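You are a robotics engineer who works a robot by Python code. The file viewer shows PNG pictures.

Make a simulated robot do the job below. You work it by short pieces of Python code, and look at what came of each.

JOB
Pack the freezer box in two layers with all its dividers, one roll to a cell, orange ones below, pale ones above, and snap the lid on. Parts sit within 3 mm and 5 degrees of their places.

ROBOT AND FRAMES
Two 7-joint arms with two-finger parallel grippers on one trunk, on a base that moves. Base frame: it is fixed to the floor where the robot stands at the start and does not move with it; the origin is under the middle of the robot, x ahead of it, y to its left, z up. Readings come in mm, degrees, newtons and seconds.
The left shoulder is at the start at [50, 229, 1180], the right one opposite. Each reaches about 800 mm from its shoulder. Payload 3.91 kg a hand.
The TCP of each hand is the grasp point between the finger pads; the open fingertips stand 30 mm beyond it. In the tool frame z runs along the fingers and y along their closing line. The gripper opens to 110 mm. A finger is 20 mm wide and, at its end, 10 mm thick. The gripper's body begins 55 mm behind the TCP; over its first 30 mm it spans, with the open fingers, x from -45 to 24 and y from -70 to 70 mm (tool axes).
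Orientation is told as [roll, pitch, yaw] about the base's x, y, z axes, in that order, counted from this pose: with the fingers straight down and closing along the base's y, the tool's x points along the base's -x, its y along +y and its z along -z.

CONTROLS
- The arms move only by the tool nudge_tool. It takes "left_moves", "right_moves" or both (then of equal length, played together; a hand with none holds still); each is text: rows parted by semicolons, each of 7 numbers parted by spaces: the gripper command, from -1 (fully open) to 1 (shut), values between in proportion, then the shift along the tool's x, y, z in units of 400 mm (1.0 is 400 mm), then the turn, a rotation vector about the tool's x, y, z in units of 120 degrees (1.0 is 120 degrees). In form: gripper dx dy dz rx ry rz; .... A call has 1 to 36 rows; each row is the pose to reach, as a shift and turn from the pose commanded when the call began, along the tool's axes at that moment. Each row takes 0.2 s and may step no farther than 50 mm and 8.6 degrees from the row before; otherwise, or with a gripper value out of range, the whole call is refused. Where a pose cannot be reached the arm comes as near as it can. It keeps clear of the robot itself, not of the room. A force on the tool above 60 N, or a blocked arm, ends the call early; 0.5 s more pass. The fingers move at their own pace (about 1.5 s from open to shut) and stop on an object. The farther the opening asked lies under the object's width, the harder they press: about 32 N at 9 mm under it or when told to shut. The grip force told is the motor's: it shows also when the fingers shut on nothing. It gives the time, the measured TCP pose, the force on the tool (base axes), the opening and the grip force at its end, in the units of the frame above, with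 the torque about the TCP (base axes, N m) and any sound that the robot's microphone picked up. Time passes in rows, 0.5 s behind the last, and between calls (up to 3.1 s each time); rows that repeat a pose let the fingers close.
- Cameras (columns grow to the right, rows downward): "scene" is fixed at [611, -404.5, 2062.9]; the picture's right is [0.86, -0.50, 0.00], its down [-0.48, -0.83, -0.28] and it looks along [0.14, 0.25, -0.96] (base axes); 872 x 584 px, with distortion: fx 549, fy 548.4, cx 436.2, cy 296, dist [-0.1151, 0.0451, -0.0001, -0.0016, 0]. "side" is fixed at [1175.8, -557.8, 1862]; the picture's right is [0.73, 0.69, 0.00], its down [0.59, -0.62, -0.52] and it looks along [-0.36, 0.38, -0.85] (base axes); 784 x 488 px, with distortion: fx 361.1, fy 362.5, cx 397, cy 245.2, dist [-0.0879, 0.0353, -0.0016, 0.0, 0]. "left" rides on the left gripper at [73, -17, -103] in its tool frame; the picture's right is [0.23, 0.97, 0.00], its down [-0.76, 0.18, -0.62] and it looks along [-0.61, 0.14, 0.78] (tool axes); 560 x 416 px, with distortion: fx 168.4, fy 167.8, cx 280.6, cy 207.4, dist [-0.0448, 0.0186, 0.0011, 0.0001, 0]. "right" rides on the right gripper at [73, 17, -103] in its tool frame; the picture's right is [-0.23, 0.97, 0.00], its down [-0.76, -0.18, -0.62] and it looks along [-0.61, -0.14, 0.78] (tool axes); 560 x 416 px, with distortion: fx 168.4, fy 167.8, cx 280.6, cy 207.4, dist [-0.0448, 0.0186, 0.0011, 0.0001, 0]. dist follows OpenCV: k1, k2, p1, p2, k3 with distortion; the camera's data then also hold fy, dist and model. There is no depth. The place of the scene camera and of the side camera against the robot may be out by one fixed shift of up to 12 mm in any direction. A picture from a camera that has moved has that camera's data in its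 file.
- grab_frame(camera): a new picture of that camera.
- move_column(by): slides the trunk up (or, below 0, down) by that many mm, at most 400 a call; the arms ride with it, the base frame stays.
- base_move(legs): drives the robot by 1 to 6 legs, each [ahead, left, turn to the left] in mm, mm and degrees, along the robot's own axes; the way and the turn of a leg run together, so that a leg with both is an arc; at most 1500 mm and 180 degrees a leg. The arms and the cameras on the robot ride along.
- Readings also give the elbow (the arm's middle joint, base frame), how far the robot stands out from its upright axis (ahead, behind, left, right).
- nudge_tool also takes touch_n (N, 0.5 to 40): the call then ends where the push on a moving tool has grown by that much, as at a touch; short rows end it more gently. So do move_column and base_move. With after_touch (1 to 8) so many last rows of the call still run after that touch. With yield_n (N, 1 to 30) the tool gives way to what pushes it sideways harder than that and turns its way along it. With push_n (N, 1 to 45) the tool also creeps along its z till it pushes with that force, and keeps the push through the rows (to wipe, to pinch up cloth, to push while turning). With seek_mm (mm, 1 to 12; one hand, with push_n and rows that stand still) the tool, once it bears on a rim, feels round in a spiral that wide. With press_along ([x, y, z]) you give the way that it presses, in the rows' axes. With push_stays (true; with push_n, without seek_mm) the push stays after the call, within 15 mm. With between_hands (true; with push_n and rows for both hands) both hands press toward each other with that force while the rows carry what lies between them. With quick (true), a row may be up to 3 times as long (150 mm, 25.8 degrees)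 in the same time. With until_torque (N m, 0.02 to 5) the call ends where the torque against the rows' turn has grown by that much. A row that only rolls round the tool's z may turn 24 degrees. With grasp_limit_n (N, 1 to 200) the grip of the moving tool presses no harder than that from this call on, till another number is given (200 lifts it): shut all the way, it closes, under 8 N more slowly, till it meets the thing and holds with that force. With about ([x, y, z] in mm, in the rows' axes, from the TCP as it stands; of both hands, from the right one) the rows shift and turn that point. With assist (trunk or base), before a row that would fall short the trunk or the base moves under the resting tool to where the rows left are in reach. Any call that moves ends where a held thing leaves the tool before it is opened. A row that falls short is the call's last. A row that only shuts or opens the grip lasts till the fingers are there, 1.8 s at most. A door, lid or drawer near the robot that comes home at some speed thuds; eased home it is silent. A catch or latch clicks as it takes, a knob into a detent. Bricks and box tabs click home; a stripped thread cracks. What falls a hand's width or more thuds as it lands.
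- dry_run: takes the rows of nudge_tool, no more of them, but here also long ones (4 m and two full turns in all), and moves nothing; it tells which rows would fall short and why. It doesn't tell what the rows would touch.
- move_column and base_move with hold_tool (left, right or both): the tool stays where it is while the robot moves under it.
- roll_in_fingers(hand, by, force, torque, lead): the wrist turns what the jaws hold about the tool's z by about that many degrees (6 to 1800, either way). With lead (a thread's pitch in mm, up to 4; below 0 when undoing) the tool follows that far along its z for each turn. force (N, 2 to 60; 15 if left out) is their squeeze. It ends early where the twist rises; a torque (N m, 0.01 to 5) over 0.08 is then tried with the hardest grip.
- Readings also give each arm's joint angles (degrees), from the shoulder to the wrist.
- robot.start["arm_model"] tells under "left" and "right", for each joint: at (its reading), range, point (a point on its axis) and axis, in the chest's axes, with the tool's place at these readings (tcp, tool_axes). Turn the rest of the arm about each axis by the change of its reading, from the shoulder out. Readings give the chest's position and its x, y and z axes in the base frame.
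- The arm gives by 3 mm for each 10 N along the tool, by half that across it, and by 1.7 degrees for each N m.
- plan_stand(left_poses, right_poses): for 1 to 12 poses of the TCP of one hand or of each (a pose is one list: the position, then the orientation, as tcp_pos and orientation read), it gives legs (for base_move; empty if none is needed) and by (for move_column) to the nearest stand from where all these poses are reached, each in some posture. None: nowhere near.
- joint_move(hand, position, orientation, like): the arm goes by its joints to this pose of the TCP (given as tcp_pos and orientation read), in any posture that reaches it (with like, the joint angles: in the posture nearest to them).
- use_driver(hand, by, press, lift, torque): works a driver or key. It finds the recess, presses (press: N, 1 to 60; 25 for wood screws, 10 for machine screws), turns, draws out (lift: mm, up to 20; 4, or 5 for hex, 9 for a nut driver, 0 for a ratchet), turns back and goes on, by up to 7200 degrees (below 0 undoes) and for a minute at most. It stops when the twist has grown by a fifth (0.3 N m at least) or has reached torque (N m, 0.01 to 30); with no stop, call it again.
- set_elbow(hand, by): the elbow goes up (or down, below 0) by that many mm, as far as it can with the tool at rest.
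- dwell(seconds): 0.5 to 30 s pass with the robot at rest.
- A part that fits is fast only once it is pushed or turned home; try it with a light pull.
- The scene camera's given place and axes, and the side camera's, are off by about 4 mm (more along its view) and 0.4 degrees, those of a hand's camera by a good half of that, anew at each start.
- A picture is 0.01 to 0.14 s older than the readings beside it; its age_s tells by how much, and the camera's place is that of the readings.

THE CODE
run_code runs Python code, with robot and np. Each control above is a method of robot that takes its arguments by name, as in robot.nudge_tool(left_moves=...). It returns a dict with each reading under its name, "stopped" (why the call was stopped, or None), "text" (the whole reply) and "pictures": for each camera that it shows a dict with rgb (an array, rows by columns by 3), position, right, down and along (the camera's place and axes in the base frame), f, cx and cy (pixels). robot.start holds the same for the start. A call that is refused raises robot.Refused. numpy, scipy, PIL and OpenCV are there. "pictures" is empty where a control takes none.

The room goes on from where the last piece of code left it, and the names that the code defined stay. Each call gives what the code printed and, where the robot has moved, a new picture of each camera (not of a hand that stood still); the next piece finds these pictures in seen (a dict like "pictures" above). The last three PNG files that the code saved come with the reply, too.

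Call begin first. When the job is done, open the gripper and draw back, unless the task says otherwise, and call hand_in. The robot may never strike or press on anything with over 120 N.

Request:
begin()

```text
The code runs in /workdir/runs/start0.
time: 0.0
left_tcp_pos: [314.1, 159.9, 1162.7]
left_orientation: [-0.2, 0.0, 0.2]
left_force: [-0.2, 0.3, 0.3]
left_wrist_torque: [0.01, -0.02, -0.01]
left_width: 110.1
left_grip_force: 0.1
left_joint angles: [112.8, 47.5, -78.4, 123.9, -60.6, 103.8, -98.2]
left_elbow: [257.0, 445.1, 1270.9]
right_tcp_pos: [323.0, -140.0, 1145.1]
right_orientation: [0.0, 0.0, 0.0]
right_force: [-0.1, 0.0, 0.8]
right_wrist_torque: [-0.02, 0.0, 0.02]
right_width: 110.0
right_grip_force: 0.0
right_joint angles: [93.8, 39.1, -61.1, 123.0, -69.1, 114.0, -90.9]
right_elbow: [300.8, -409.9, 1208.7]
trunk travel left (down, up): [-400.0, 103.0]
robot x, y, heading: [-2.8, -1.3, -0.0]
stands out: [375.0, 295.0, 508.0, 480.0]
chest position: [-0.9, -0.1, 1180.0]
chest axes: [[1.0, 0.0, 0.0], [0.0, 1.0, 0.0], [0.0, 0.0, 1.0]]
at 0 s; pictures: scene, right, left, side
```

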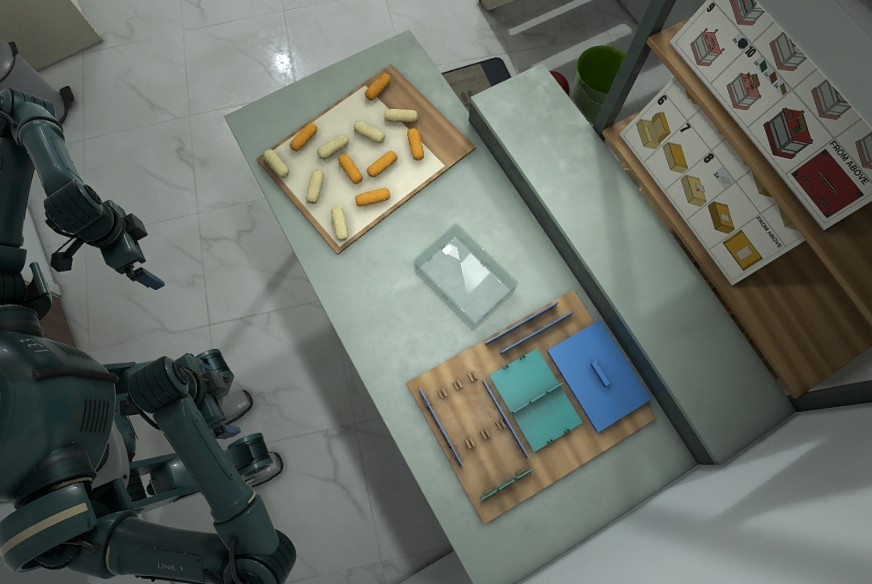

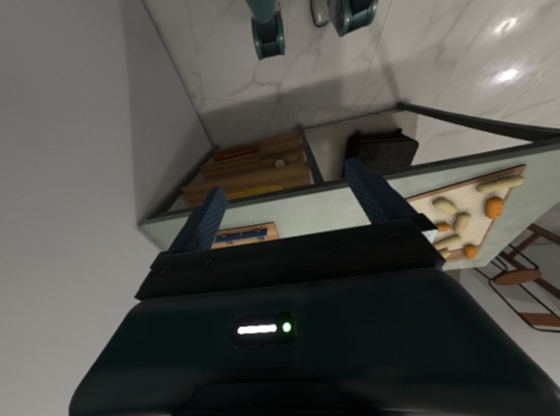

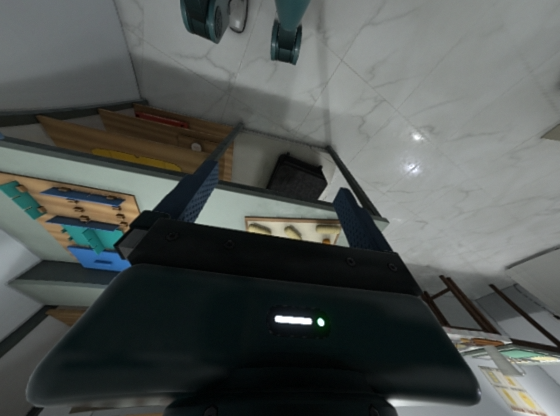

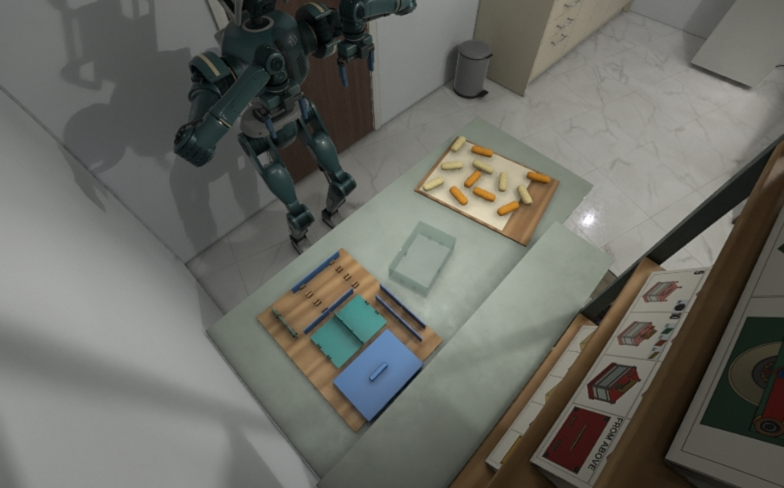

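```python
import cv2, json
from PIL import Image
print(robot.start.keys())
for k,v in robot.start['pictures'].items():
    print(k,{a:b for a,b in v.items() if a!='rgb'})
print(robot.start['arm_model'])
def crop(img,box,s,name):
    im=Image.fromarray(img).crop(box); im=im.resize((int(im.width*s),int(im.height*s)),Image.BICUBIC); im.save(name)
P=robot.start['pictures']
crop(P['scene']['rgb'],(390,270,670,540),4.5,'a.png')
crop(P['side']['rgb'],(245,215,475,440),5,'b.png')
crop(P['scene']['rgb'],(390,200,540,340),7,'c.png')
```

```text
dict_keys(['stopped', 'text', 'time', 'left_tcp_pos', 'left_orientation', 'left_force', 'left_wrist_torque', 'left_width', 'left_grip_force', 'left_joint angles', 'left_elbow', 'right_tcp_pos', 'right_orientation', 'right_force', 'right_wrist_torque', 'right_width', 'right_grip_force', 'right_joint angles', 'right_elbow', 'trunk travel left (down, up)', 'robot x, y, heading', 'stands out', 'chest position', 'chest axes', 'pictures', 'arm_model'])
scene {'position': array([ 611. , -404.5, 2062.9]), 'right': array([ 0.8641, -0.5033,  0.    ]), 'down': array([-0.4825, -0.8285, -0.2841]), 'along': array([ 0.143 ,  0.2455, -0.9588]), 'f': 549.0, 'cx': 436.2, 'cy': 296.0, 'fy': 548.4, 'dist': array([-1.151e-01,  4.510e-02, -1.000e-04, -1.600e-03,  0.000e+00]), 'model': 'radial', 'age_s': 0.039}
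right {'position': array([ 249.4, -123.9, 1248.3]), 'right': array([ 0.2274,  0.9738, -0.0015]), 'down': array([ 0.7626, -0.1771,  0.6221]), 'along': array([ 0.6056, -0.1426, -0.7829]), 'f': 168.4, 'cx': 280.6, 'cy': 207.4, 'fy': 167.8, 'dist': array([-0.0448,  0.0186,  0.0011,  0.0001,  0.    ]), 'model': 'radial', 'age_s': 0.024}
left {'position': array([ 240.6,  143.5, 1264.7]), 'right': array([-0.2292,  0.9734, -0.0023]), 'down': array([0.7607, 0.1805, 0.6235]), 'along': array([ 0.6073,  0.1412, -0.7819]), 'f': 168.4, 'cx': 280.6, 'cy': 207.4, 'fy': 167.8, 'dist': array([-0.0448,  0.0186,  0.0011,  0.0001,  0.    ]), 'model': 'radial', 'age_s': 0.049}
side {'position': array([1175.8, -557.8, 1862. ]), 'right': array([0.7253, 0.6884, 0.    ]), 'down': array([ 0.5876, -0.6191, -0.5209]), 'along': array([-0.3586,  0.3778, -0.8536]), 'f': 361.1, 'cx': 397.0, 'cy': 245.2, 'fy': 362.5, 'dist': array([-0.0879,  0.0353, -0.0016,  0.    ,  0.    ]), 'model': 'radial', 'age_s': 0.029}
{'left': {'at': [112.76, 47.5, -78.42, 123.92, -60.64, 103.78, -98.22], 'range': [[-66.0, 170.0], [-23.0, 147.0], [-147.0, 147.0], [2.0, 144.0], [-164.0, 164.0], [-115.0, 115.0], [-172.0, 172.0]], 'point': [[50.0, 164.6, 0.0], [50.0, 229.0, 0.0], [107.9, 297.6, 24.3], [254.9, 444.3, 90.3], [285.3, 356.9, 122.8], [314.0, 161.0, 171.7], [314.0, 160.9, 116.7]], 'axis': [[0.0, -1.0, 0.0], [-0.3869, 0.0, 0.9221], [-0.623, -0.7373, -0.2614], [0.5155, -0.1356, -0.8461], [-0.1406, 0.9606, -0.2396], [0.9895, 0.1448, 0.0001], [-0.0003, 0.0014, 1.0]], 'slides': [False, False, False, False, False, False, False], 'tcp': [314.0, 160.7, -18.3], 'tool_axes': [[-1.0, -0.0019, -0.0003], [-0.0019, 1.0, -0.0014], [0.0003, -0.0014, -1.0]]}, 'right': {'at': [93.76, 39.12, -61.08, 122.97, -69.15, 114.05, -90.9], 'range':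 [[-66.0, 170.0], [-23.0, 147.0], [-147.0, 147.0], [2.0, 144.0], [-164.0, 164.0], [-115.0, 115.0], [-172.0, 172.0]], 'point': [[50.0, -164.6, 0.0], [50.0, -229.0, 0.0], [122.0, -287.7, 4.7], [300.4, -411.0, 26.2], [320.4, -326.5, 71.8], [323.3, -140.3, 154.9], [323.3, -140.3, 99.9]], 'axis': [[0.0, -1.0, 0.0], [0.0657, 0.0, -0.9978], [0.7742, -0.6309, 0.0509], [-0.3619, -0.3752, 0.8534], [0.0144, 0.9131, 0.4075], [-0.9999, 0.0157, 0.0], [0.0, 0.0, -1.0]], 'slides': [False, False, False, False, False, False, False], 'tcp': [323.3, -140.3, -35.1], 'tool_axes': [[-1.0, 0.0, 0.0], [0.0, 1.0, 0.0], [0.0, 0.0, -1.0]]}}
at 0 s; pictures: a.png, b.png, c.png
```

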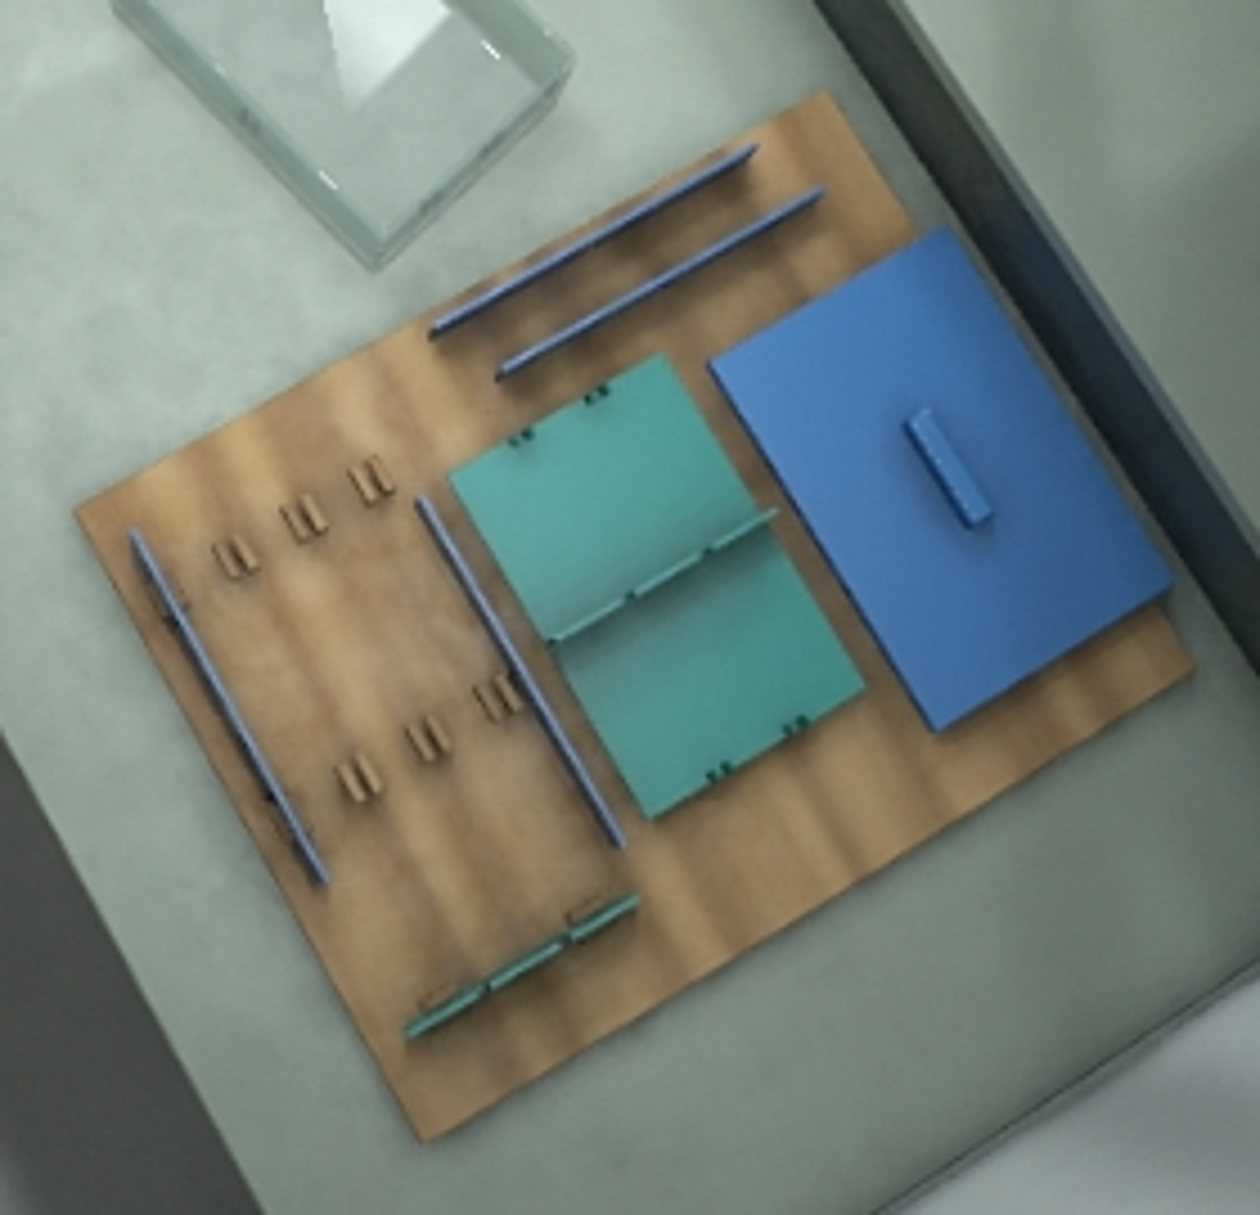

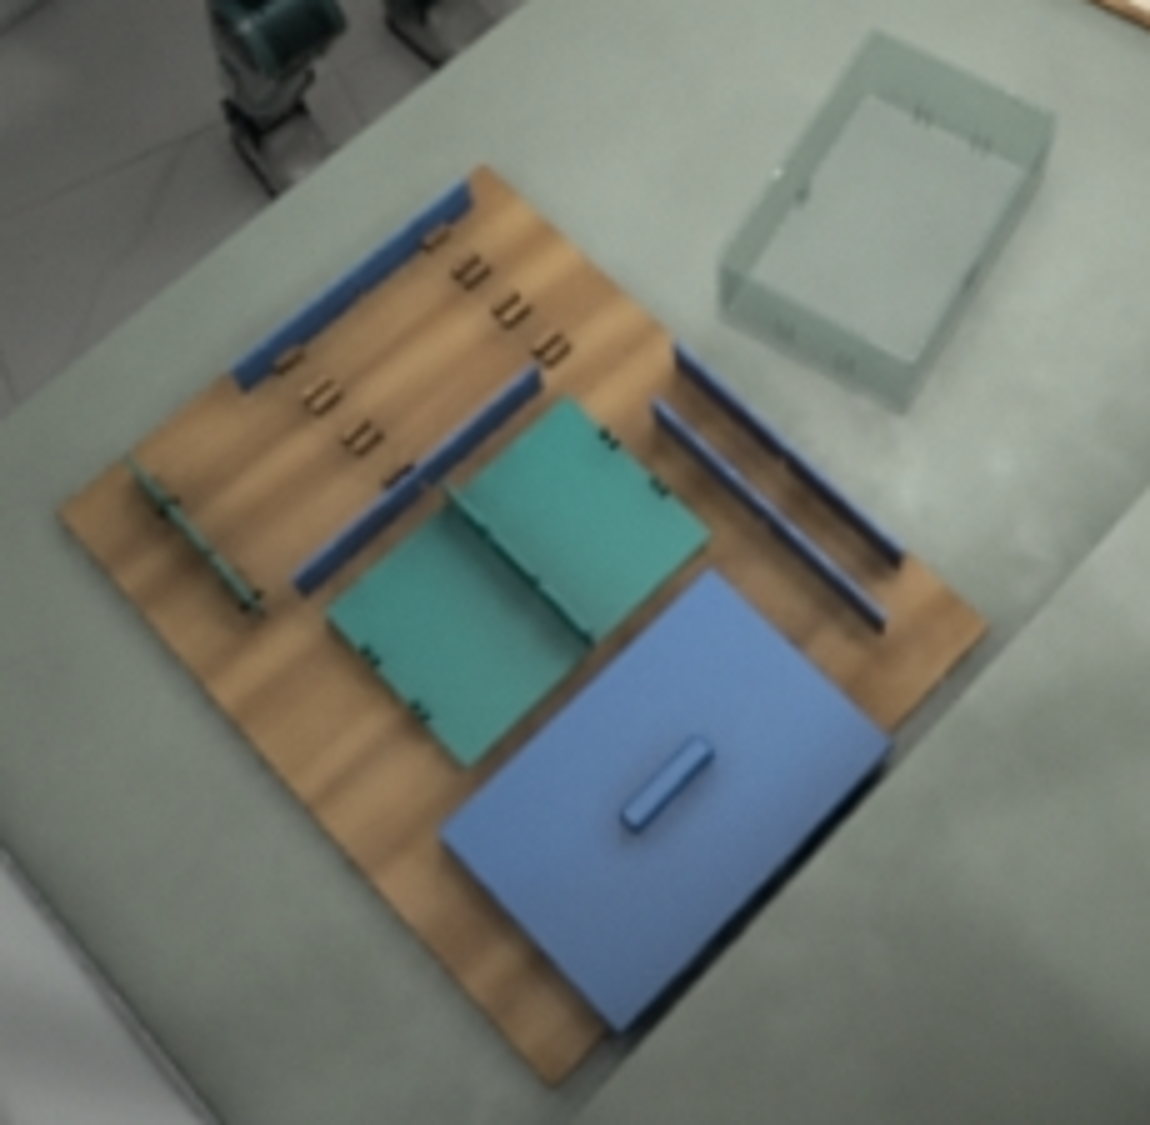

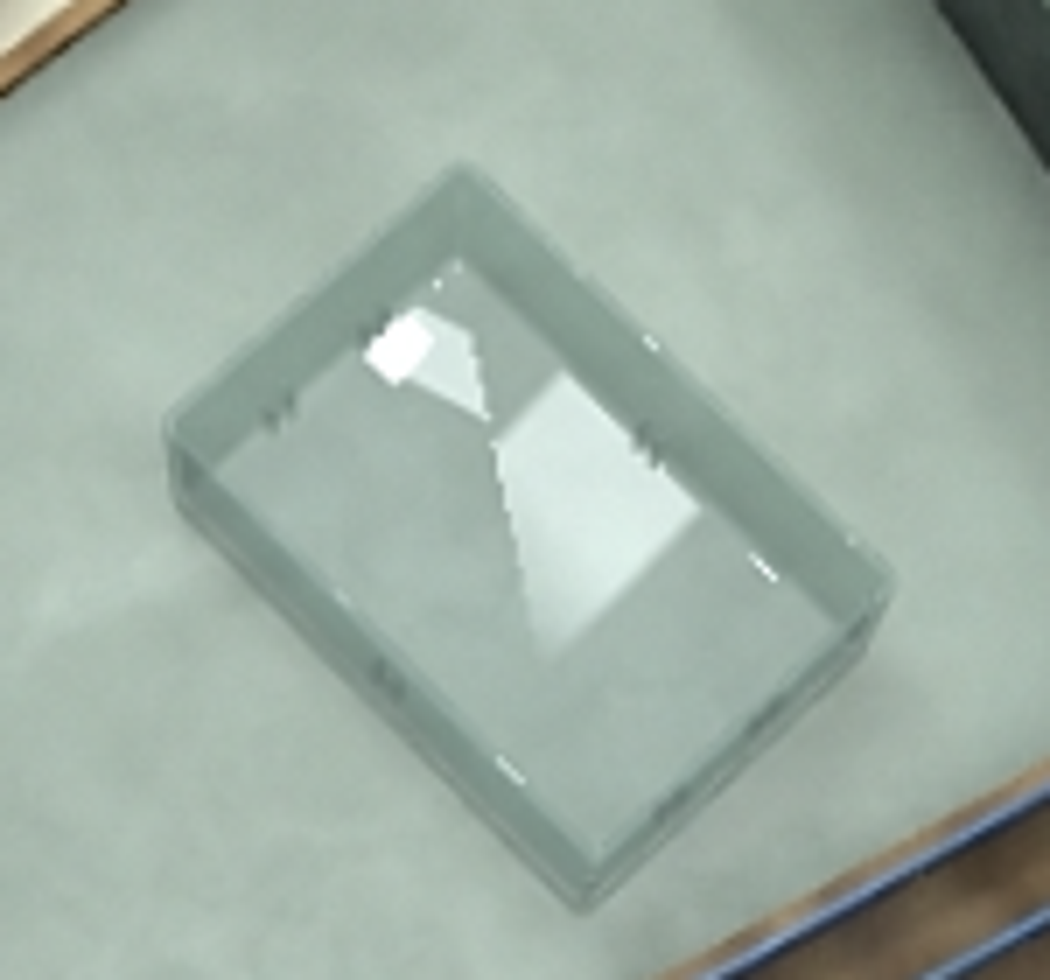

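```python
import time
from scipy.spatial.transform import Rotation as Rot
def K(c): return np.array([[c['f'],0,c['cx']],[0,c.get('fy',c['f']),c['cy']],[0,0,1.]])
def Rc(c): return np.array([c['right'],c['down'],c['along']])
def ray(c,uv):
    p=cv2.undistortPointsIter(np.array([[uv]],float),K(c),np.array(c['dist'],float),None,None,(3,100,1e-9))[0,0]
    d=Rc(c).T@np.array([p[0],p[1],1]); return np.array(c['position'],float),d/np.linalg.norm(d)
def onz(c,uv,z):
    o,d=ray(c,uv); return o+d*(z-o[2])/d[2]
def proj(c,X):
    X=np.atleast_2d(np.array(X,float)); q=(X-c['position'])@Rc(c).T
    x=q[:,0]/q[:,2]; y=q[:,1]/q[:,2]; k1,k2,p1,p2,k3=c['dist']; r2=x*x+y*y
    s=1+k1*r2+k2*r2**2+k3*r2**3
    xd=x*s+2*p1*x*y+p2*(r2+2*x*x); yd=y*s+p1*(r2+2*y*y)+2*p2*x*y
    return np.c_[c['f']*xd+c['cx'],c.get('fy',c['f'])*yd+c['cy']]
def tri(obs):
    A=np.zeros((3,3));b=np.zeros(3);rs=[]
    for c,uv in obs:
        o,d=ray(c,uv);M=np.eye(3)-np.outer(d,d);A+=M;b+=M@o;rs.append((o,M))
    X=np.linalg.solve(A,b); return X,[round(float(np.linalg.norm(M@(X-o))),1) for o,M in rs]
np.set_printoptions(precision=1,suppress=True,linewidth=160)
S0=P['scene'];D0=P['side']
a=lambda x,y:(390+x/4.5-.5,270+y/4.5-.5)
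b=lambda x,y:(245+x/5-.5,215+y/5-.5)
c_=lambda x,y:(390+x/7-.5,200+y/7-.5)
pts={'board NL':(a(75,512),b(483,164)),'board NR':(a(425,1142),b(58,514)),'board FL':(a(829,92),b(989,627)),'board FR':(a(1195,670),b(555,1087)),
'lid NL':(a(710,362),b(710,568)),'lid NR':(a(935,732),b(440,831)),'lid FL':(a(945,227),b(892,744)),'lid FR':(a(1173,583),b(620,1032)),
'pl NL':(a(448,476),b(567,396)),'pl NR':(a(650,820),b(327,613)),'pl FL':(a(662,352),b(712,537)),'pl FR':(a(866,686),b(466,769)),
'A1':(a(133,530),b(468,183)),'A2':(a(324,882),b(234,373)),'B1':(a(421,497),b(540,368)),'B2':(a(623,847),b(294,580)),
'C1':(a(433,330),b(677,346)),'C2':(a(757,147),b(903,555)),'D1':(a(501,373),b(656,404)),'D2':(a(824,190),b(885,620)),
'G1':(a(408,1032),b(129,460)),'G2':(a(638,899),b(262,604)),
'box NL':(c_(163,425),b(876,30)),'box FL':(c_(462,158),b(1057,117)),'box FR':(c_(897,580),b(918,365)),'box NR':(c_(583,885),b(718,265)),
'boxb NR':(c_(583,915),b(722,315)),'boxb FR':(c_(868,650),b(905,412)),
}
for k,(u,v) in pts.items(): print(k,*tri([(S0,u),(D0,v)]))
for uv in [(225,117),(410,31),(470,583),(697,465)]: print(uv,onz(S0,uv,850))
```

```text
board NL [ 631.7 -241.2  863.5] [5.0, 5.0]
board NR [ 627.8 -575.3  863.2] [4.3, 4.3]
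board FL [1065.5 -250.9  872.3] [5.6, 5.6]
board FR [1059.4 -581.7  872.1] [2.9, 2.9]
lid NL [ 932.3 -337.1  887.7] [5.4, 5.4]
lid NR [ 929.1 -538.3  886.6] [3.3, 3.3]
lid FL [1070.6 -340.2  888.7] [5.4, 5.4]
lid FR [1066.9 -540.7  890.8] [3.8, 3.8]
pl NL [ 795.  -318.5  877.9] [5.0, 5.0]
pl NR [ 792.8 -503.5  876.9] [3.5, 3.5]
pl FL [ 917.6 -320.4  876.3] [5.7, 5.7]
pl FR [ 913.8 -505.5  880.5] [4.9, 4.9]
A1 [ 650.8 -266.1  892.1] [4.8, 4.8]
A2 [ 646.5 -449.6  891. ] [3.8, 3.8]
B1 [ 776.4 -321.4  893.3] [4.6, 4.6]
B2 [ 772.7 -505.6  896.3] [3.3, 3.3]
C1 [ 823.9 -255.   891. ] [4.5, 4.5]
C2 [1007.8 -260.3  899.7] [6.0, 6.0]
D1 [ 841.2 -289.6  890.9] [4.6, 4.6]
D2 [1024.7 -294.9  899.2] [5.6, 5.6]
G1 [ 645.5 -526.4  890.3] [4.0, 4.0]
G2 [ 767.4 -527.9  889.8] [1.7, 1.7]
box NL [774.6 -23.4 929.6] [5.9, 5.9]
box FL [900.3   4.4 933.7] [7.9, 7.9]
box FR [ 946.  -181.9  932.2] [4.9, 4.9]
box NR [ 814.5 -211.7  919.9] [2.8, 2.8]
boxb NR [ 818.9 -212.2  862.9] [4.7, 4.7]
boxb FR [ 944.3 -184.3  866.9] [4.9, 4.9]
(225, 117) [560.  609.3 850. ]
(410, 31) [1115.6  605.   850. ]
(470, 583) [ 543.2 -659.6  850. ]
(697, 465) [1090.6 -713.9  850. ]
at 0 s; pictures: none, as the robot has not moved
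```

```python
crop(S0['rgb'],(0,250,330,584),3.5,'a.png')
crop(D0['rgb'],(160,0,430,280),4,'b.png')
crop(P['left']['rgb'],(0,0,560,300),2.5,'c.png')
for uv in [(252,400),(283,462)]: print(onz(S0,uv,20))
for uv in [(697,465),(525,583)]: print(onz(S0,uv,858))
r=robot.plan_stand(right_poses=[[1000,-440,900,0,0,90],[650,-360,890,0,0,90],[705,-527,890,0,0,0],[860,-100,900,0,0,13]],left_poses=[[860,-100,900,0,0,13],[950,450,890,0,0,0]])
print(r['text'])
```

```text
[118.7 114.1  20. ]
[ 120.9 -144.9   20. ]
[1087.5 -711.8  858. ]
[ 640.1 -715.7  858. ]
legs: None
by: None
at 0 s; pictures: scene, side, a.png, b.png, c.png
```

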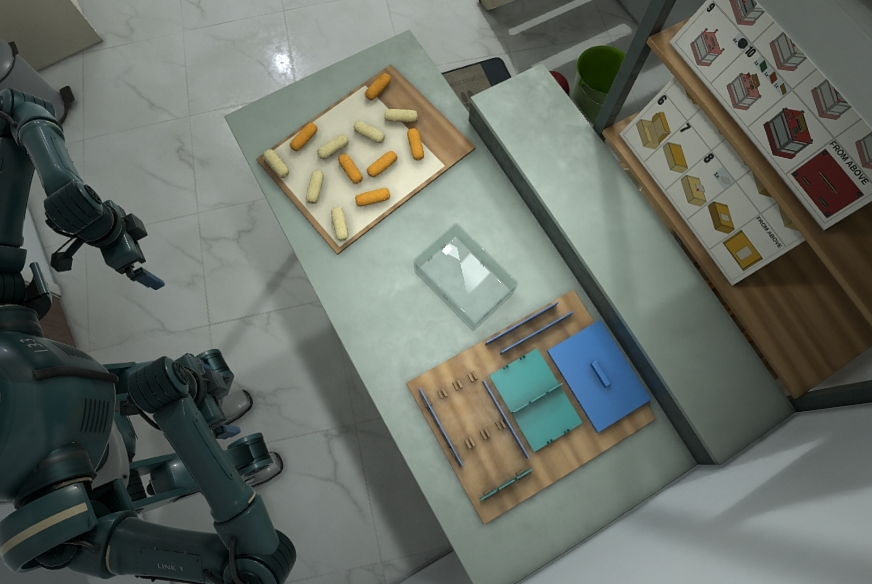

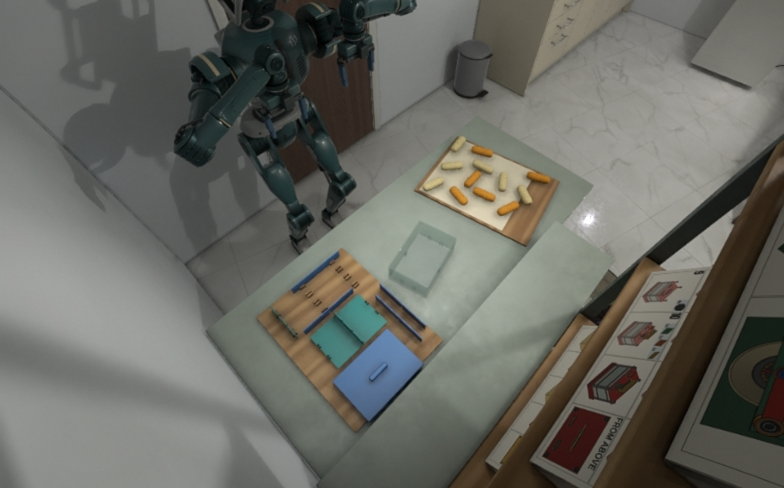

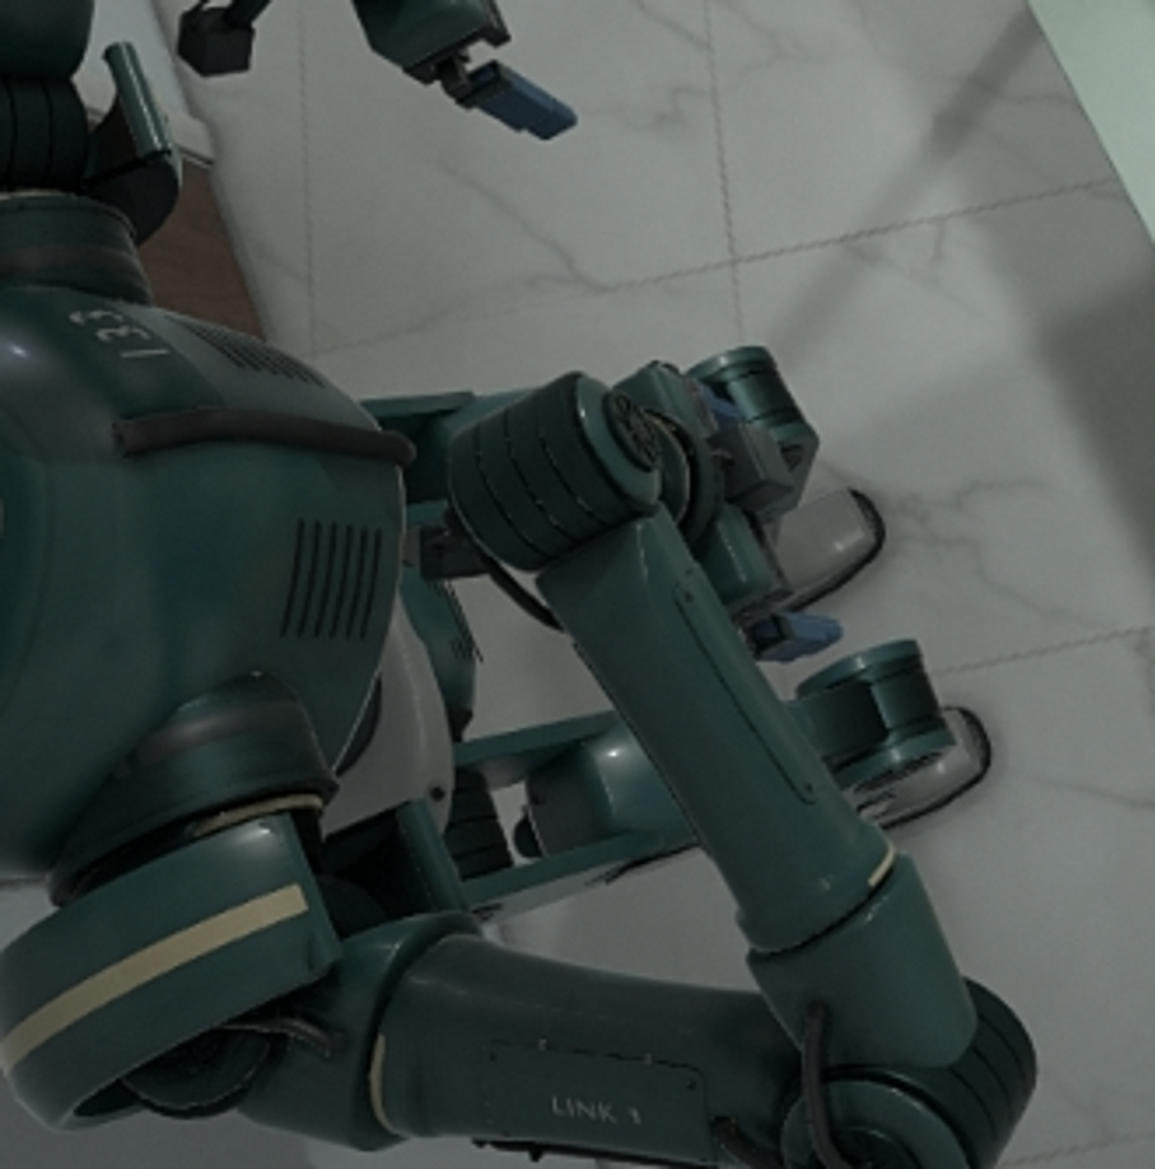

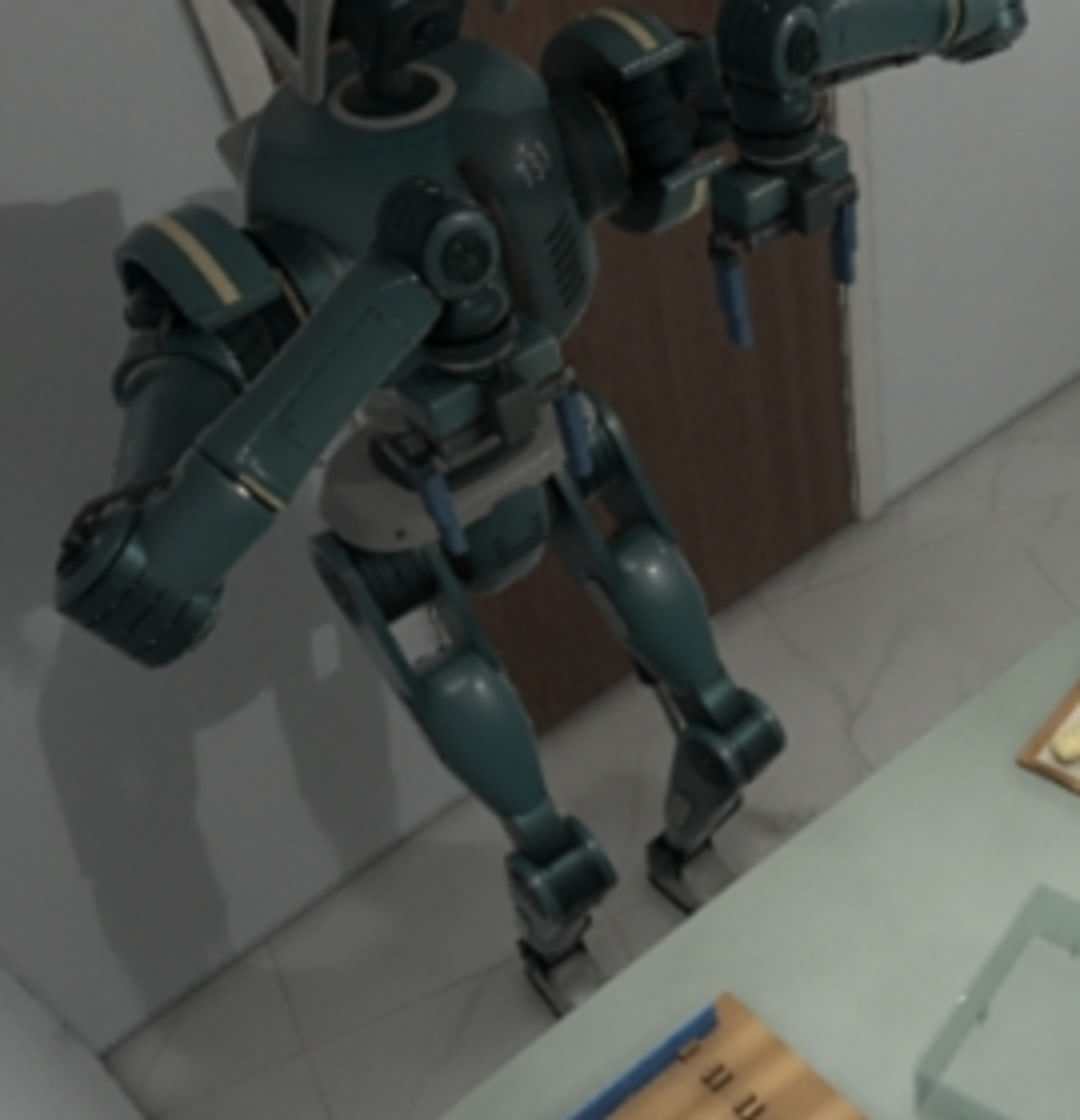

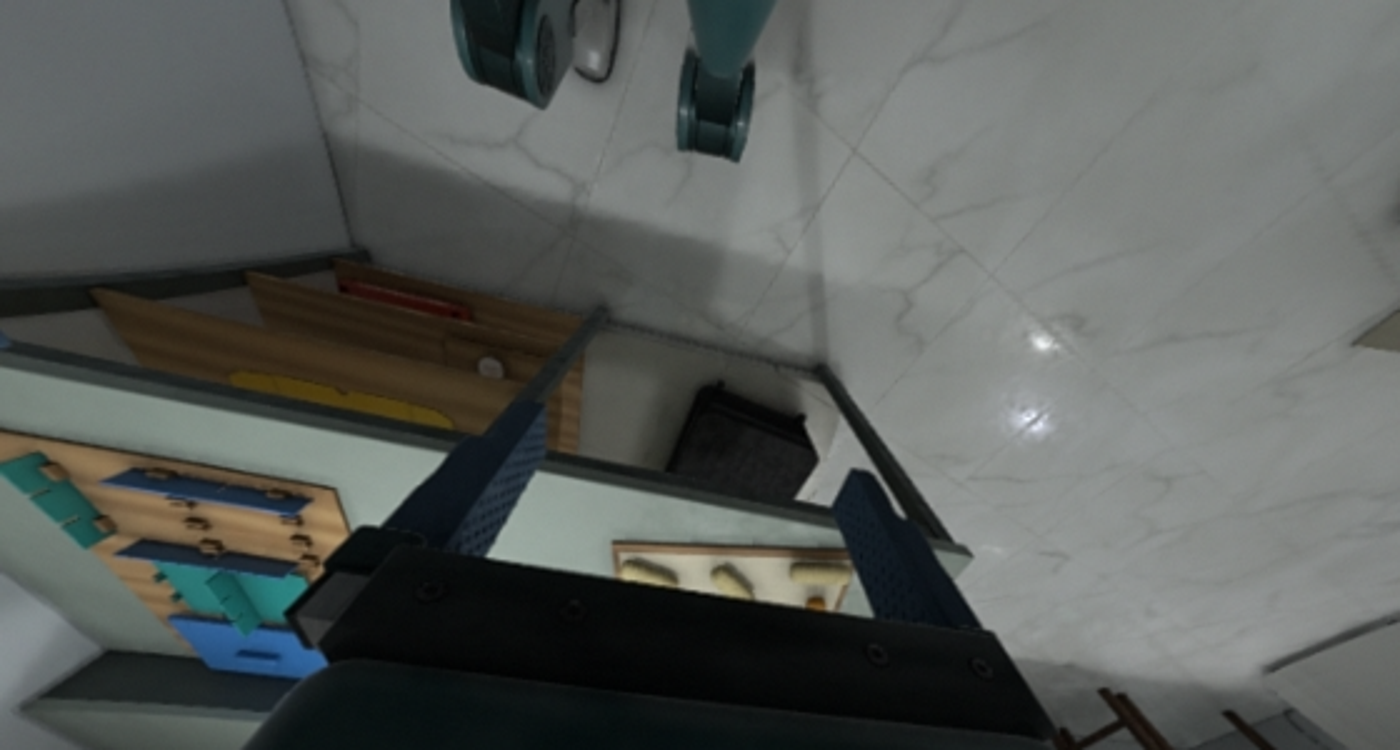

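```python
print(tri([(S0,(925/3.5,250+680/3.5)),(D0,(160+610/4,878/4))]))
print(tri([(S0,(445/3.5,250+760/3.5)),(D0,(160+480/4,530/4))]))
AM=robot.start['arm_model']
def fk(h,q,full=False):
    m=AM[h];R=np.eye(3);t=np.zeros(3);pts=[]
    for i in range(7):
        ax=np.array(m['axis'][i]);p=np.array(m['point'][i])
        pts.append(R@p+t)
        Ri=Rot.from_rotvec(ax/np.linalg.norm(ax)*np.radians(q[i]-m['at'][i])).as_matrix()
        t=R@(p-Ri@p)+t;R=R@Ri
    T=R@np.array(m['tcp'])+t;A=R@np.array(m['tool_axes']).T
    return (T,A,pts) if full else (T,A)
for h in ['left','right']:
    m=AM[h];p=np.array(m['point']);print(np.linalg.norm(p[3]-p[1]),np.linalg.norm(p[5]-p[3]))
    for q4 in [2,10,20,30,40]:
        q=list(m['at']);q[3]=q4;T,A,pts=fk(h,q,True);print(q4,np.linalg.norm(pts[5]-pts[1]))
for poses in [[[1000,-440,900,0,0,90]],[[1000,-440,900,0,0,-90]],[[650,-360,890,0,0,90]],[[705,-527,890,0,0,0]],[[930,-290,890,0,0,0]],[[860,-100,900,0,0,13]],[[860,-100,900,0,0,103]],[[860,-100,900,0,0,-77]]]:
    r=robot.plan_stand(right_poses=poses);print(poses,r.get('legs'),r.get('by'))
```

```text
(array([ 209.2, -126.2,  482.5]), [7.8, 7.8])
(array([ 16.3, -69.4, 846.8]), [22.9, 22.9])
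310.6319204460482 300.62877440458027
2 610.5539775821246
10 611.1166156797553
20 607.6352715650769
30 599.5307269726317
40 586.8647148973516
310.6615521753537 300.61036242950775
2 610.5682992626319
10 611.1264199958533
20 607.6393754062797
30 599.529111346669
40 586.8574048844632
[[1000, -440, 900, 0, 0, 90]] [[225.0, -300.0, 0.0], [0.0, 0.0, 60.0]] -100.0
[[1000, -440, 900, 0, 0, -90]] [[225.0, -300.0, 0.0], [0.0, 0.0, 60.0]] -100.0
[[650, -360, 890, 0, 0, 90]] [[150.0, 0.0, 0.0]] 0.0
[[705, -527, 890, 0, 0, 0]] [[225.0, -150.0, 0.0]] 0.0
[[930, -290, 890, 0, 0, 0]] [[225.0, -150.0, 0.0], [0.0, 0.0, 60.0]] -100.0
[[860, -100, 900, 0, 0, 13]] [[225.0, 75.0, 0.0], [0.0, 0.0, 30.0]] 0.0
[[860, -100, 900, 0, 0, 103]] [[225.0, 75.0, 0.0], [0.0, 0.0, 30.0]] 0.0
[[860, -100, 900, 0, 0, -77]] [[225.0, 75.0, 0.0], [0.0, 0.0, 30.0]] 0.0
at 0 s; pictures: scene, side
```

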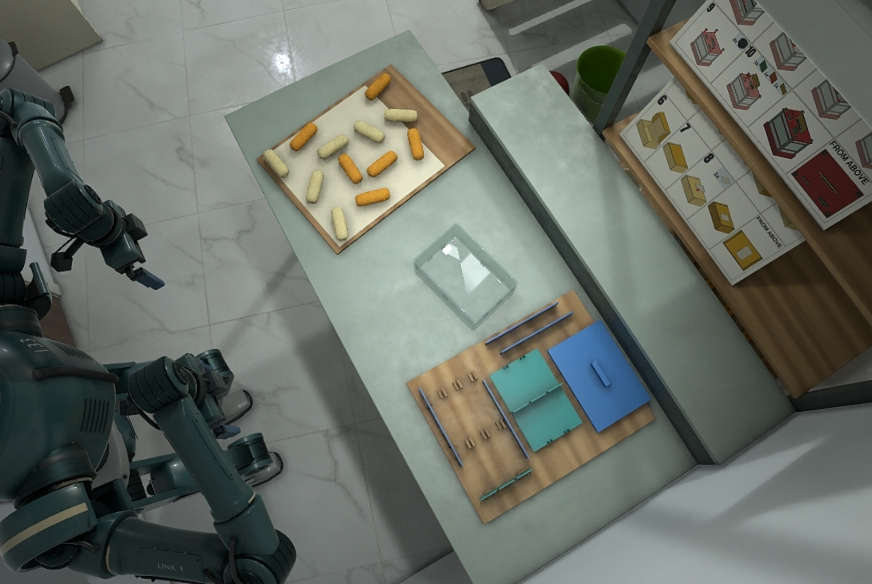

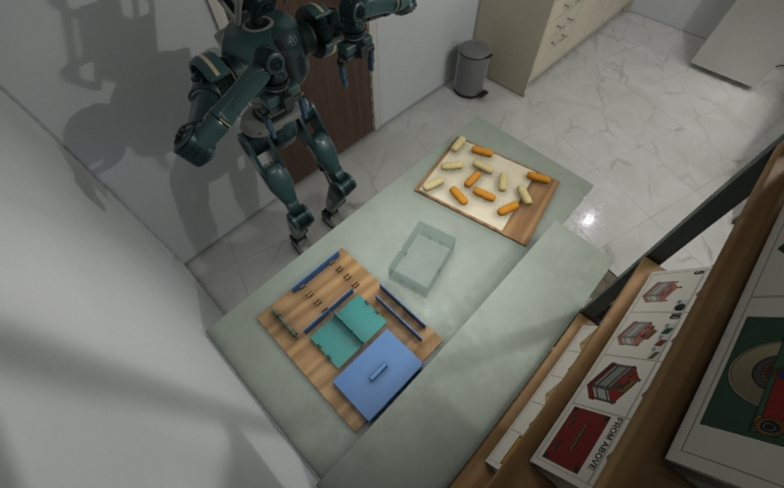

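```python
L0=P['left']
for uv in [(600,312),(820,370),(360,252)]: print(onz(L0,(uv[0]/2.5,uv[1]/2.5),0))
R0=P['right']
for uv in [(299,126),(399,104),(214,147)]: print(onz(R0,uv,0))
print(onz(L0,(700/2.5,490/2.5),858))
# rolls
hsv=cv2.cvtColor(S0['rgb'],cv2.COLOR_RGB2HSV)
for uv in [(378,86),(303,137),(350,167),(382,163),(372,196),(416,143),(276,163),(315,186),(339,222),(332,147),(369,131),(401,116)]: print(uv,onz(S0,uv,880))
crop(S0['rgb'],(245,55,485,265),5,'a.png')
r=robot.base_move(legs=[[220,0,0]]);print(r['text'])
```

```text
[568.8 -72.7   0. ]
[580.5 587.7   0. ]
[ 560.2 -697.1    0. ]
[543.4 -64.4   0. ]
[552.6 589.1  -0. ]
[ 541.7 -702.7    0. ]
[515.1 205.4 858. ]
(378, 86) [943.  463.7 880. ]
(303, 137) [708.8 424.4 880. ]
(350, 167) [771.2 287.8 880. ]
(382, 163) [843.8 257.8 880. ]
(372, 196) [780.5 190.9 880. ]
(416, 143) [943.2 264.9 880. ]
(276, 163) [619. 392. 880.]
(315, 186) [674.3 285.  880. ]
(339, 222) [681.4 170.6 880. ]
(332, 147) [758.5 360.8 880. ]
(369, 131) [859.2 354.7 880. ]
(401, 116) [949.6 352.8 880. ]
time: 2.0
left_tcp_pos: [534.9, 159.4, 1161.2]
left_orientation: [-0.2, 0.0, -0.1]
left_force: [-0.6, -0.4, 0.2]
left_wrist_torque: [0.0, -0.03, -0.02]
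left_width: 110.1
left_grip_force: 0.0
left_joint angles: [112.8, 47.5, -78.4, 123.9, -60.6, 103.8, -98.2]
left_elbow: [475.7, 445.2, 1271.6]
right_tcp_pos: [543.3, -141.3, 1145.3]
right_orientation: [-0.1, 0.1, -0.2]
right_force: [0.4, 0.4, -0.1]
right_wrist_torque: [0.02, 0.01, 0.0]
right_width: 110.0
right_grip_force: 0.0
right_joint angles: [93.8, 39.1, -61.1, 123.0, -69.1, 114.0, -90.9]
right_elbow: [519.1, -411.1, 1205.7]
trunk travel left (down, up): [-400.0, 103.0]
robot x, y, heading: [216.6, -0.2, -0.5]
stands out: [375.0, 295.0, 508.0, 480.0]
chest position: [220.8, -1.2, 1179.8]
chest axes: [[1.0, -0.0031, -0.0004], [0.0031, 1.0, 0.0], [0.0004, 0.0, 1.0]]
at 2 s; pictures: scene, right, left, side, a.png
```

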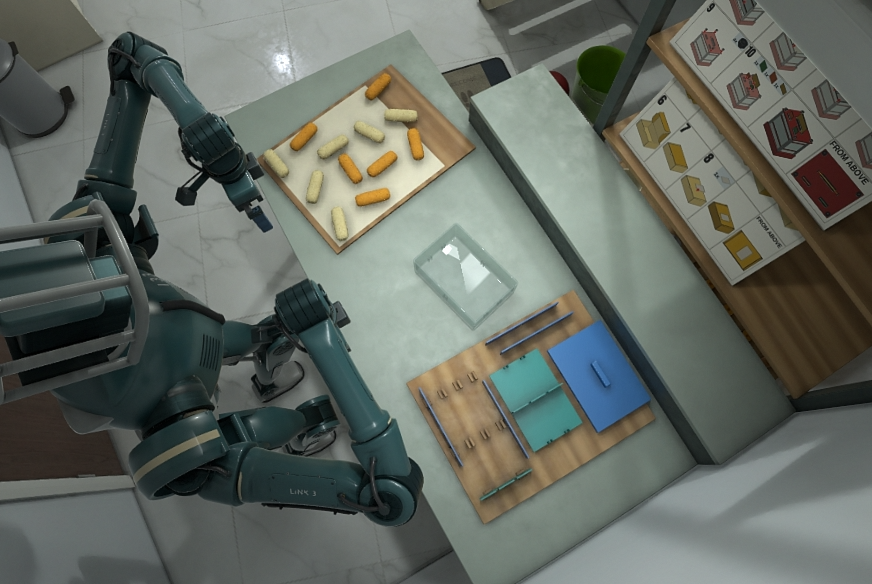

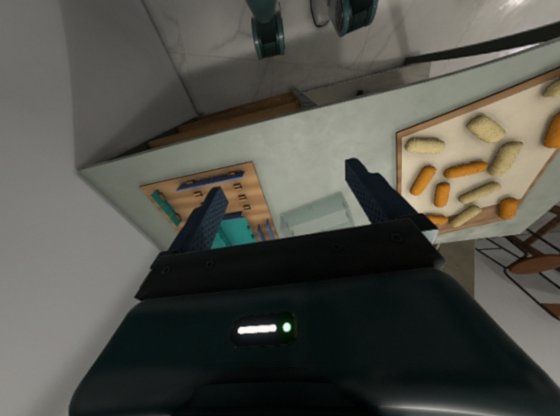

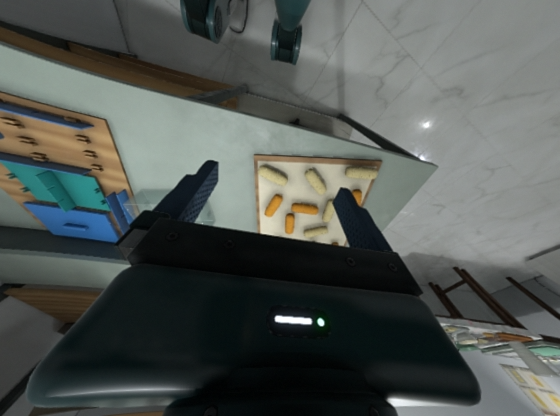

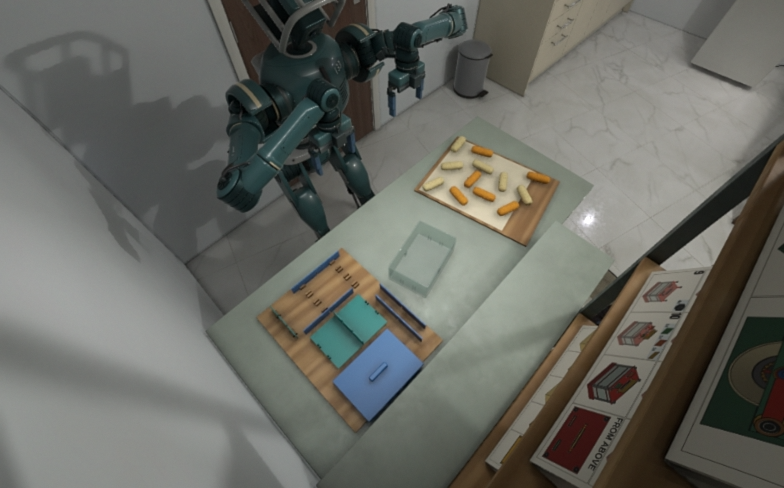

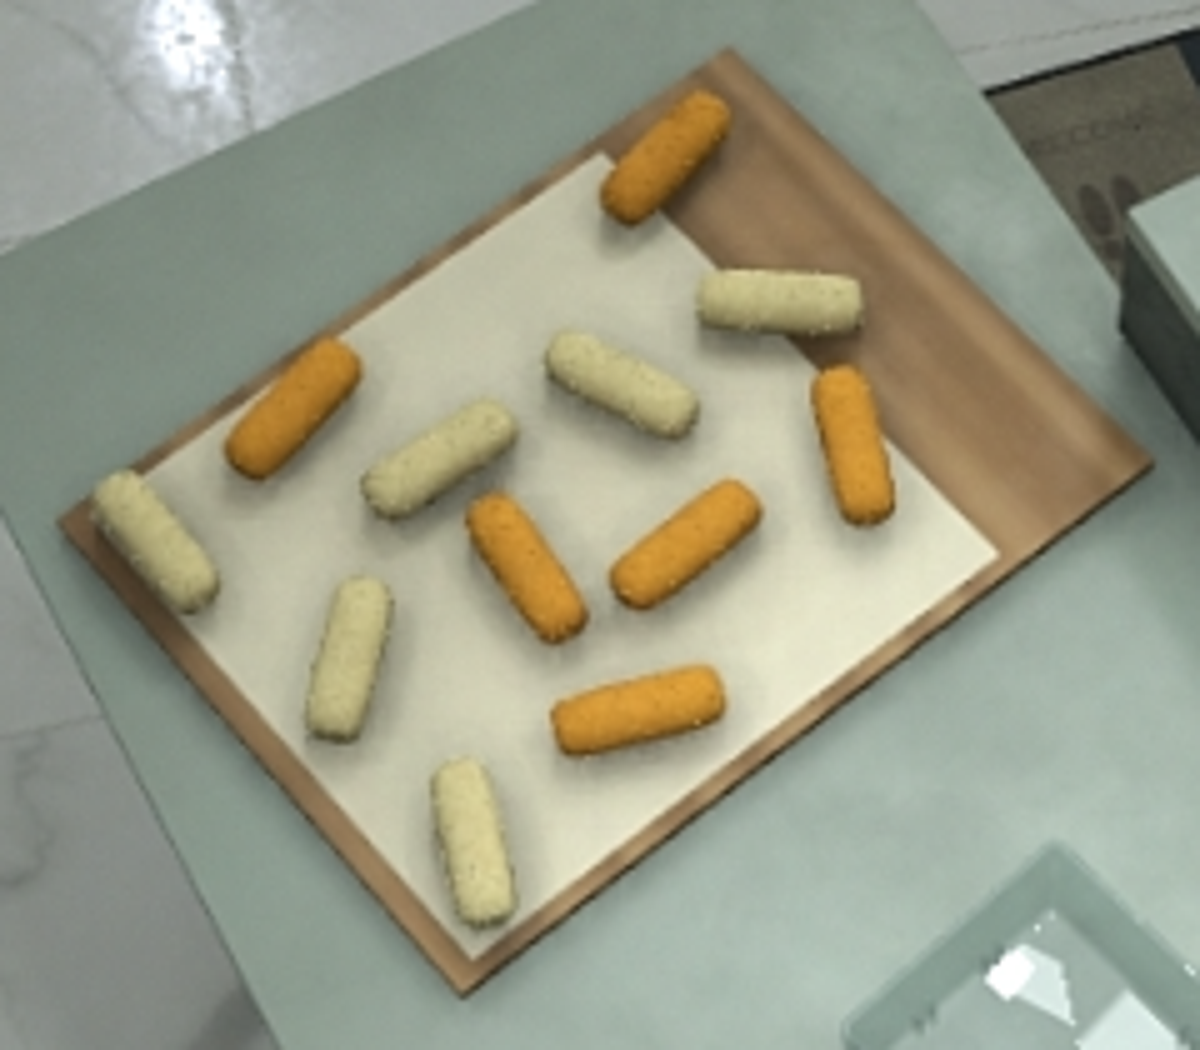

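```python
print(tri([(seen['right'],(268,57)),(seen['left'],(286,64))]))
print(tri([(seen['right'],(352,36)),(seen['left'],(205,42))]))
RZ=np.diag([-1.,1,-1])
def ori2R(o): return Rot.from_euler('xyz',o,degrees=True).as_matrix()@RZ
def R2ori(R): return Rot.from_matrix(R@RZ).as_euler('xyz',degrees=True)
last=r
CMD={};GR={'left':-1.,'right':-1.}
def meas(h): return np.array(last[h+'_tcp_pos'],float),ori2R(last[h+'_orientation'])
def sync(h=None):
    for k in ([h] if h else ['left','right']): CMD[k]=meas(k)
sync()
def g_of(w): return float(np.clip(1-2*w/110.,-1,1))
def upd(r):
    global last
    last={**last,**r}; return r
def brief(h,r=None):
    r=r or last
    ex=[l for l in r['text'].split('\n') if not any(l.startswith(p) for p in ['left_','right_','time','trunk','robot x','stands','chest'])]
    print(h,'p',r[h+'_tcp_pos'],'o',r[h+'_orientation'],'F',r[h+'_force'],'T',r[h+'_wrist_torque'],'w',r[h+'_width'],'g',r[h+'_grip_force'],'| stop:',r['stopped'],ex)
def rows_for(h,wps,step=30,astep=7,grip=None,hold=0):
    p0,R0_=CMD[h];p,R=p0,R0_;rows=[];g=GR[h] if grip is None else grip
    for (pt,Rt) in wps:
        rv=Rot.from_matrix(R.T@Rt).as_rotvec()
        n=max(1,int(np.ceil(max(np.linalg.norm(pt-p)/step,np.degrees(np.linalg.norm(rv))/astep)-1e-6)))
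        for i in range(1,n+1):
            rows.append((p+(pt-p)*i/n,R@Rot.from_rotvec(rv*i/n).as_matrix()))
        p,R=pt,Rt
    rows+= [rows[-1]]*hold
    return rows,g
def txt(h,rows,g):
    p0,R0_=CMD[h]
    return ';'.join(' '.join('%.6f'%v for v in [g,*(R0_.T@(p-p0)/400),*(np.degrees(Rot.from_matrix(R0_.T@R).as_rotvec())/120)]) for p,R in rows)
def path(h,wps,step=30,astep=7,grip=None,hold=0,quiet=False,check=False,**kw):
    wps=[(np.array(p,float),(CMD[h][1] if o is None else (np.array(o) if np.shape(o)==(3,3) else ori2R(o)))) for p,o in wps]
    rows,g=rows_for(h,wps,step,astep,grip,hold)
    GR[h]=g
    while rows:
        ch,rows=rows[:36],rows[36:]
        r=upd(robot.nudge_tool(**{h+'_moves':txt(h,ch,g)},**kw))
        pm,Rm=meas(h)
        if r['stopped'] or np.linalg.norm(pm-ch[-1][0])>6 or any(k in kw for k in ['push_n','yield_n']):
            sync(h)
            if not r['stopped'] and not any(k in kw for k in ['push_n','yield_n']): print('!! short by',pm-ch[-1][0])
            break
        CMD[h]=ch[-1]
    if not quiet: brief(h,r)
    return r
def go(h,p,o=None,**kw): return path(h,[(p,o)],**kw)
def rel(h,d,**kw): return go(h,CMD[h][0]+np.array(d,float),**kw)
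def grip(h,w,n=1,**kw):
    g=g_of(w);GR[h]=g
    r=upd(robot.nudge_tool(**{h+'_moves':';'.join(['%.5f 0 0 0 0 0 0'%g]*n)},**kw));brief(h,r);return r
def dry(h,wps):
    wps=[(np.array(p,float),ori2R(o)) for p,o in wps]
    print(robot.dry_run(**{h+'_moves':txt(h,wps,GR[h])})['text'])
def base(legs,**kw):
    r=upd(robot.base_move(legs=legs,**kw));sync();print(r['stopped'],r['robot x, y, heading'],r['chest position'],r['stands out']);return r
def pic(cam): return robot.grab_frame(camera=cam)['pictures'][cam]
```

```text
(array([ 724.4,   56.4, 5058.6]), [73.1, 73.1])
(array([443.3,   1.8, 858.4]), [0.6, 0.6])
at 2 s; pictures: none, as the robot has not moved
```

```python
print(tri([(seen['right'],(268,56)),(seen['left'],(203,38))]))
print(tri([(seen['right'],(355,31)),(seen['left'],(286,62))]))
crop(seen['right']['rgb'],(150,0,450,150),4,'a.png')
crop(seen['left']['rgb'],(130,0,430,150),4,'b.png')
print(onz(seen['right'],(300,112),858),onz(seen['left'],(300,124),858))
```

```text
(array([ 406.3, -155.7,  425.7]), [9.2, 9.2])
(array([408.6, 151.5, 431.6]), [4.1, 4.1])
[ 534.7 -100.6  858. ] [535.3 203.8 858. ]
at 2 s; pictures: a.png, b.png
```

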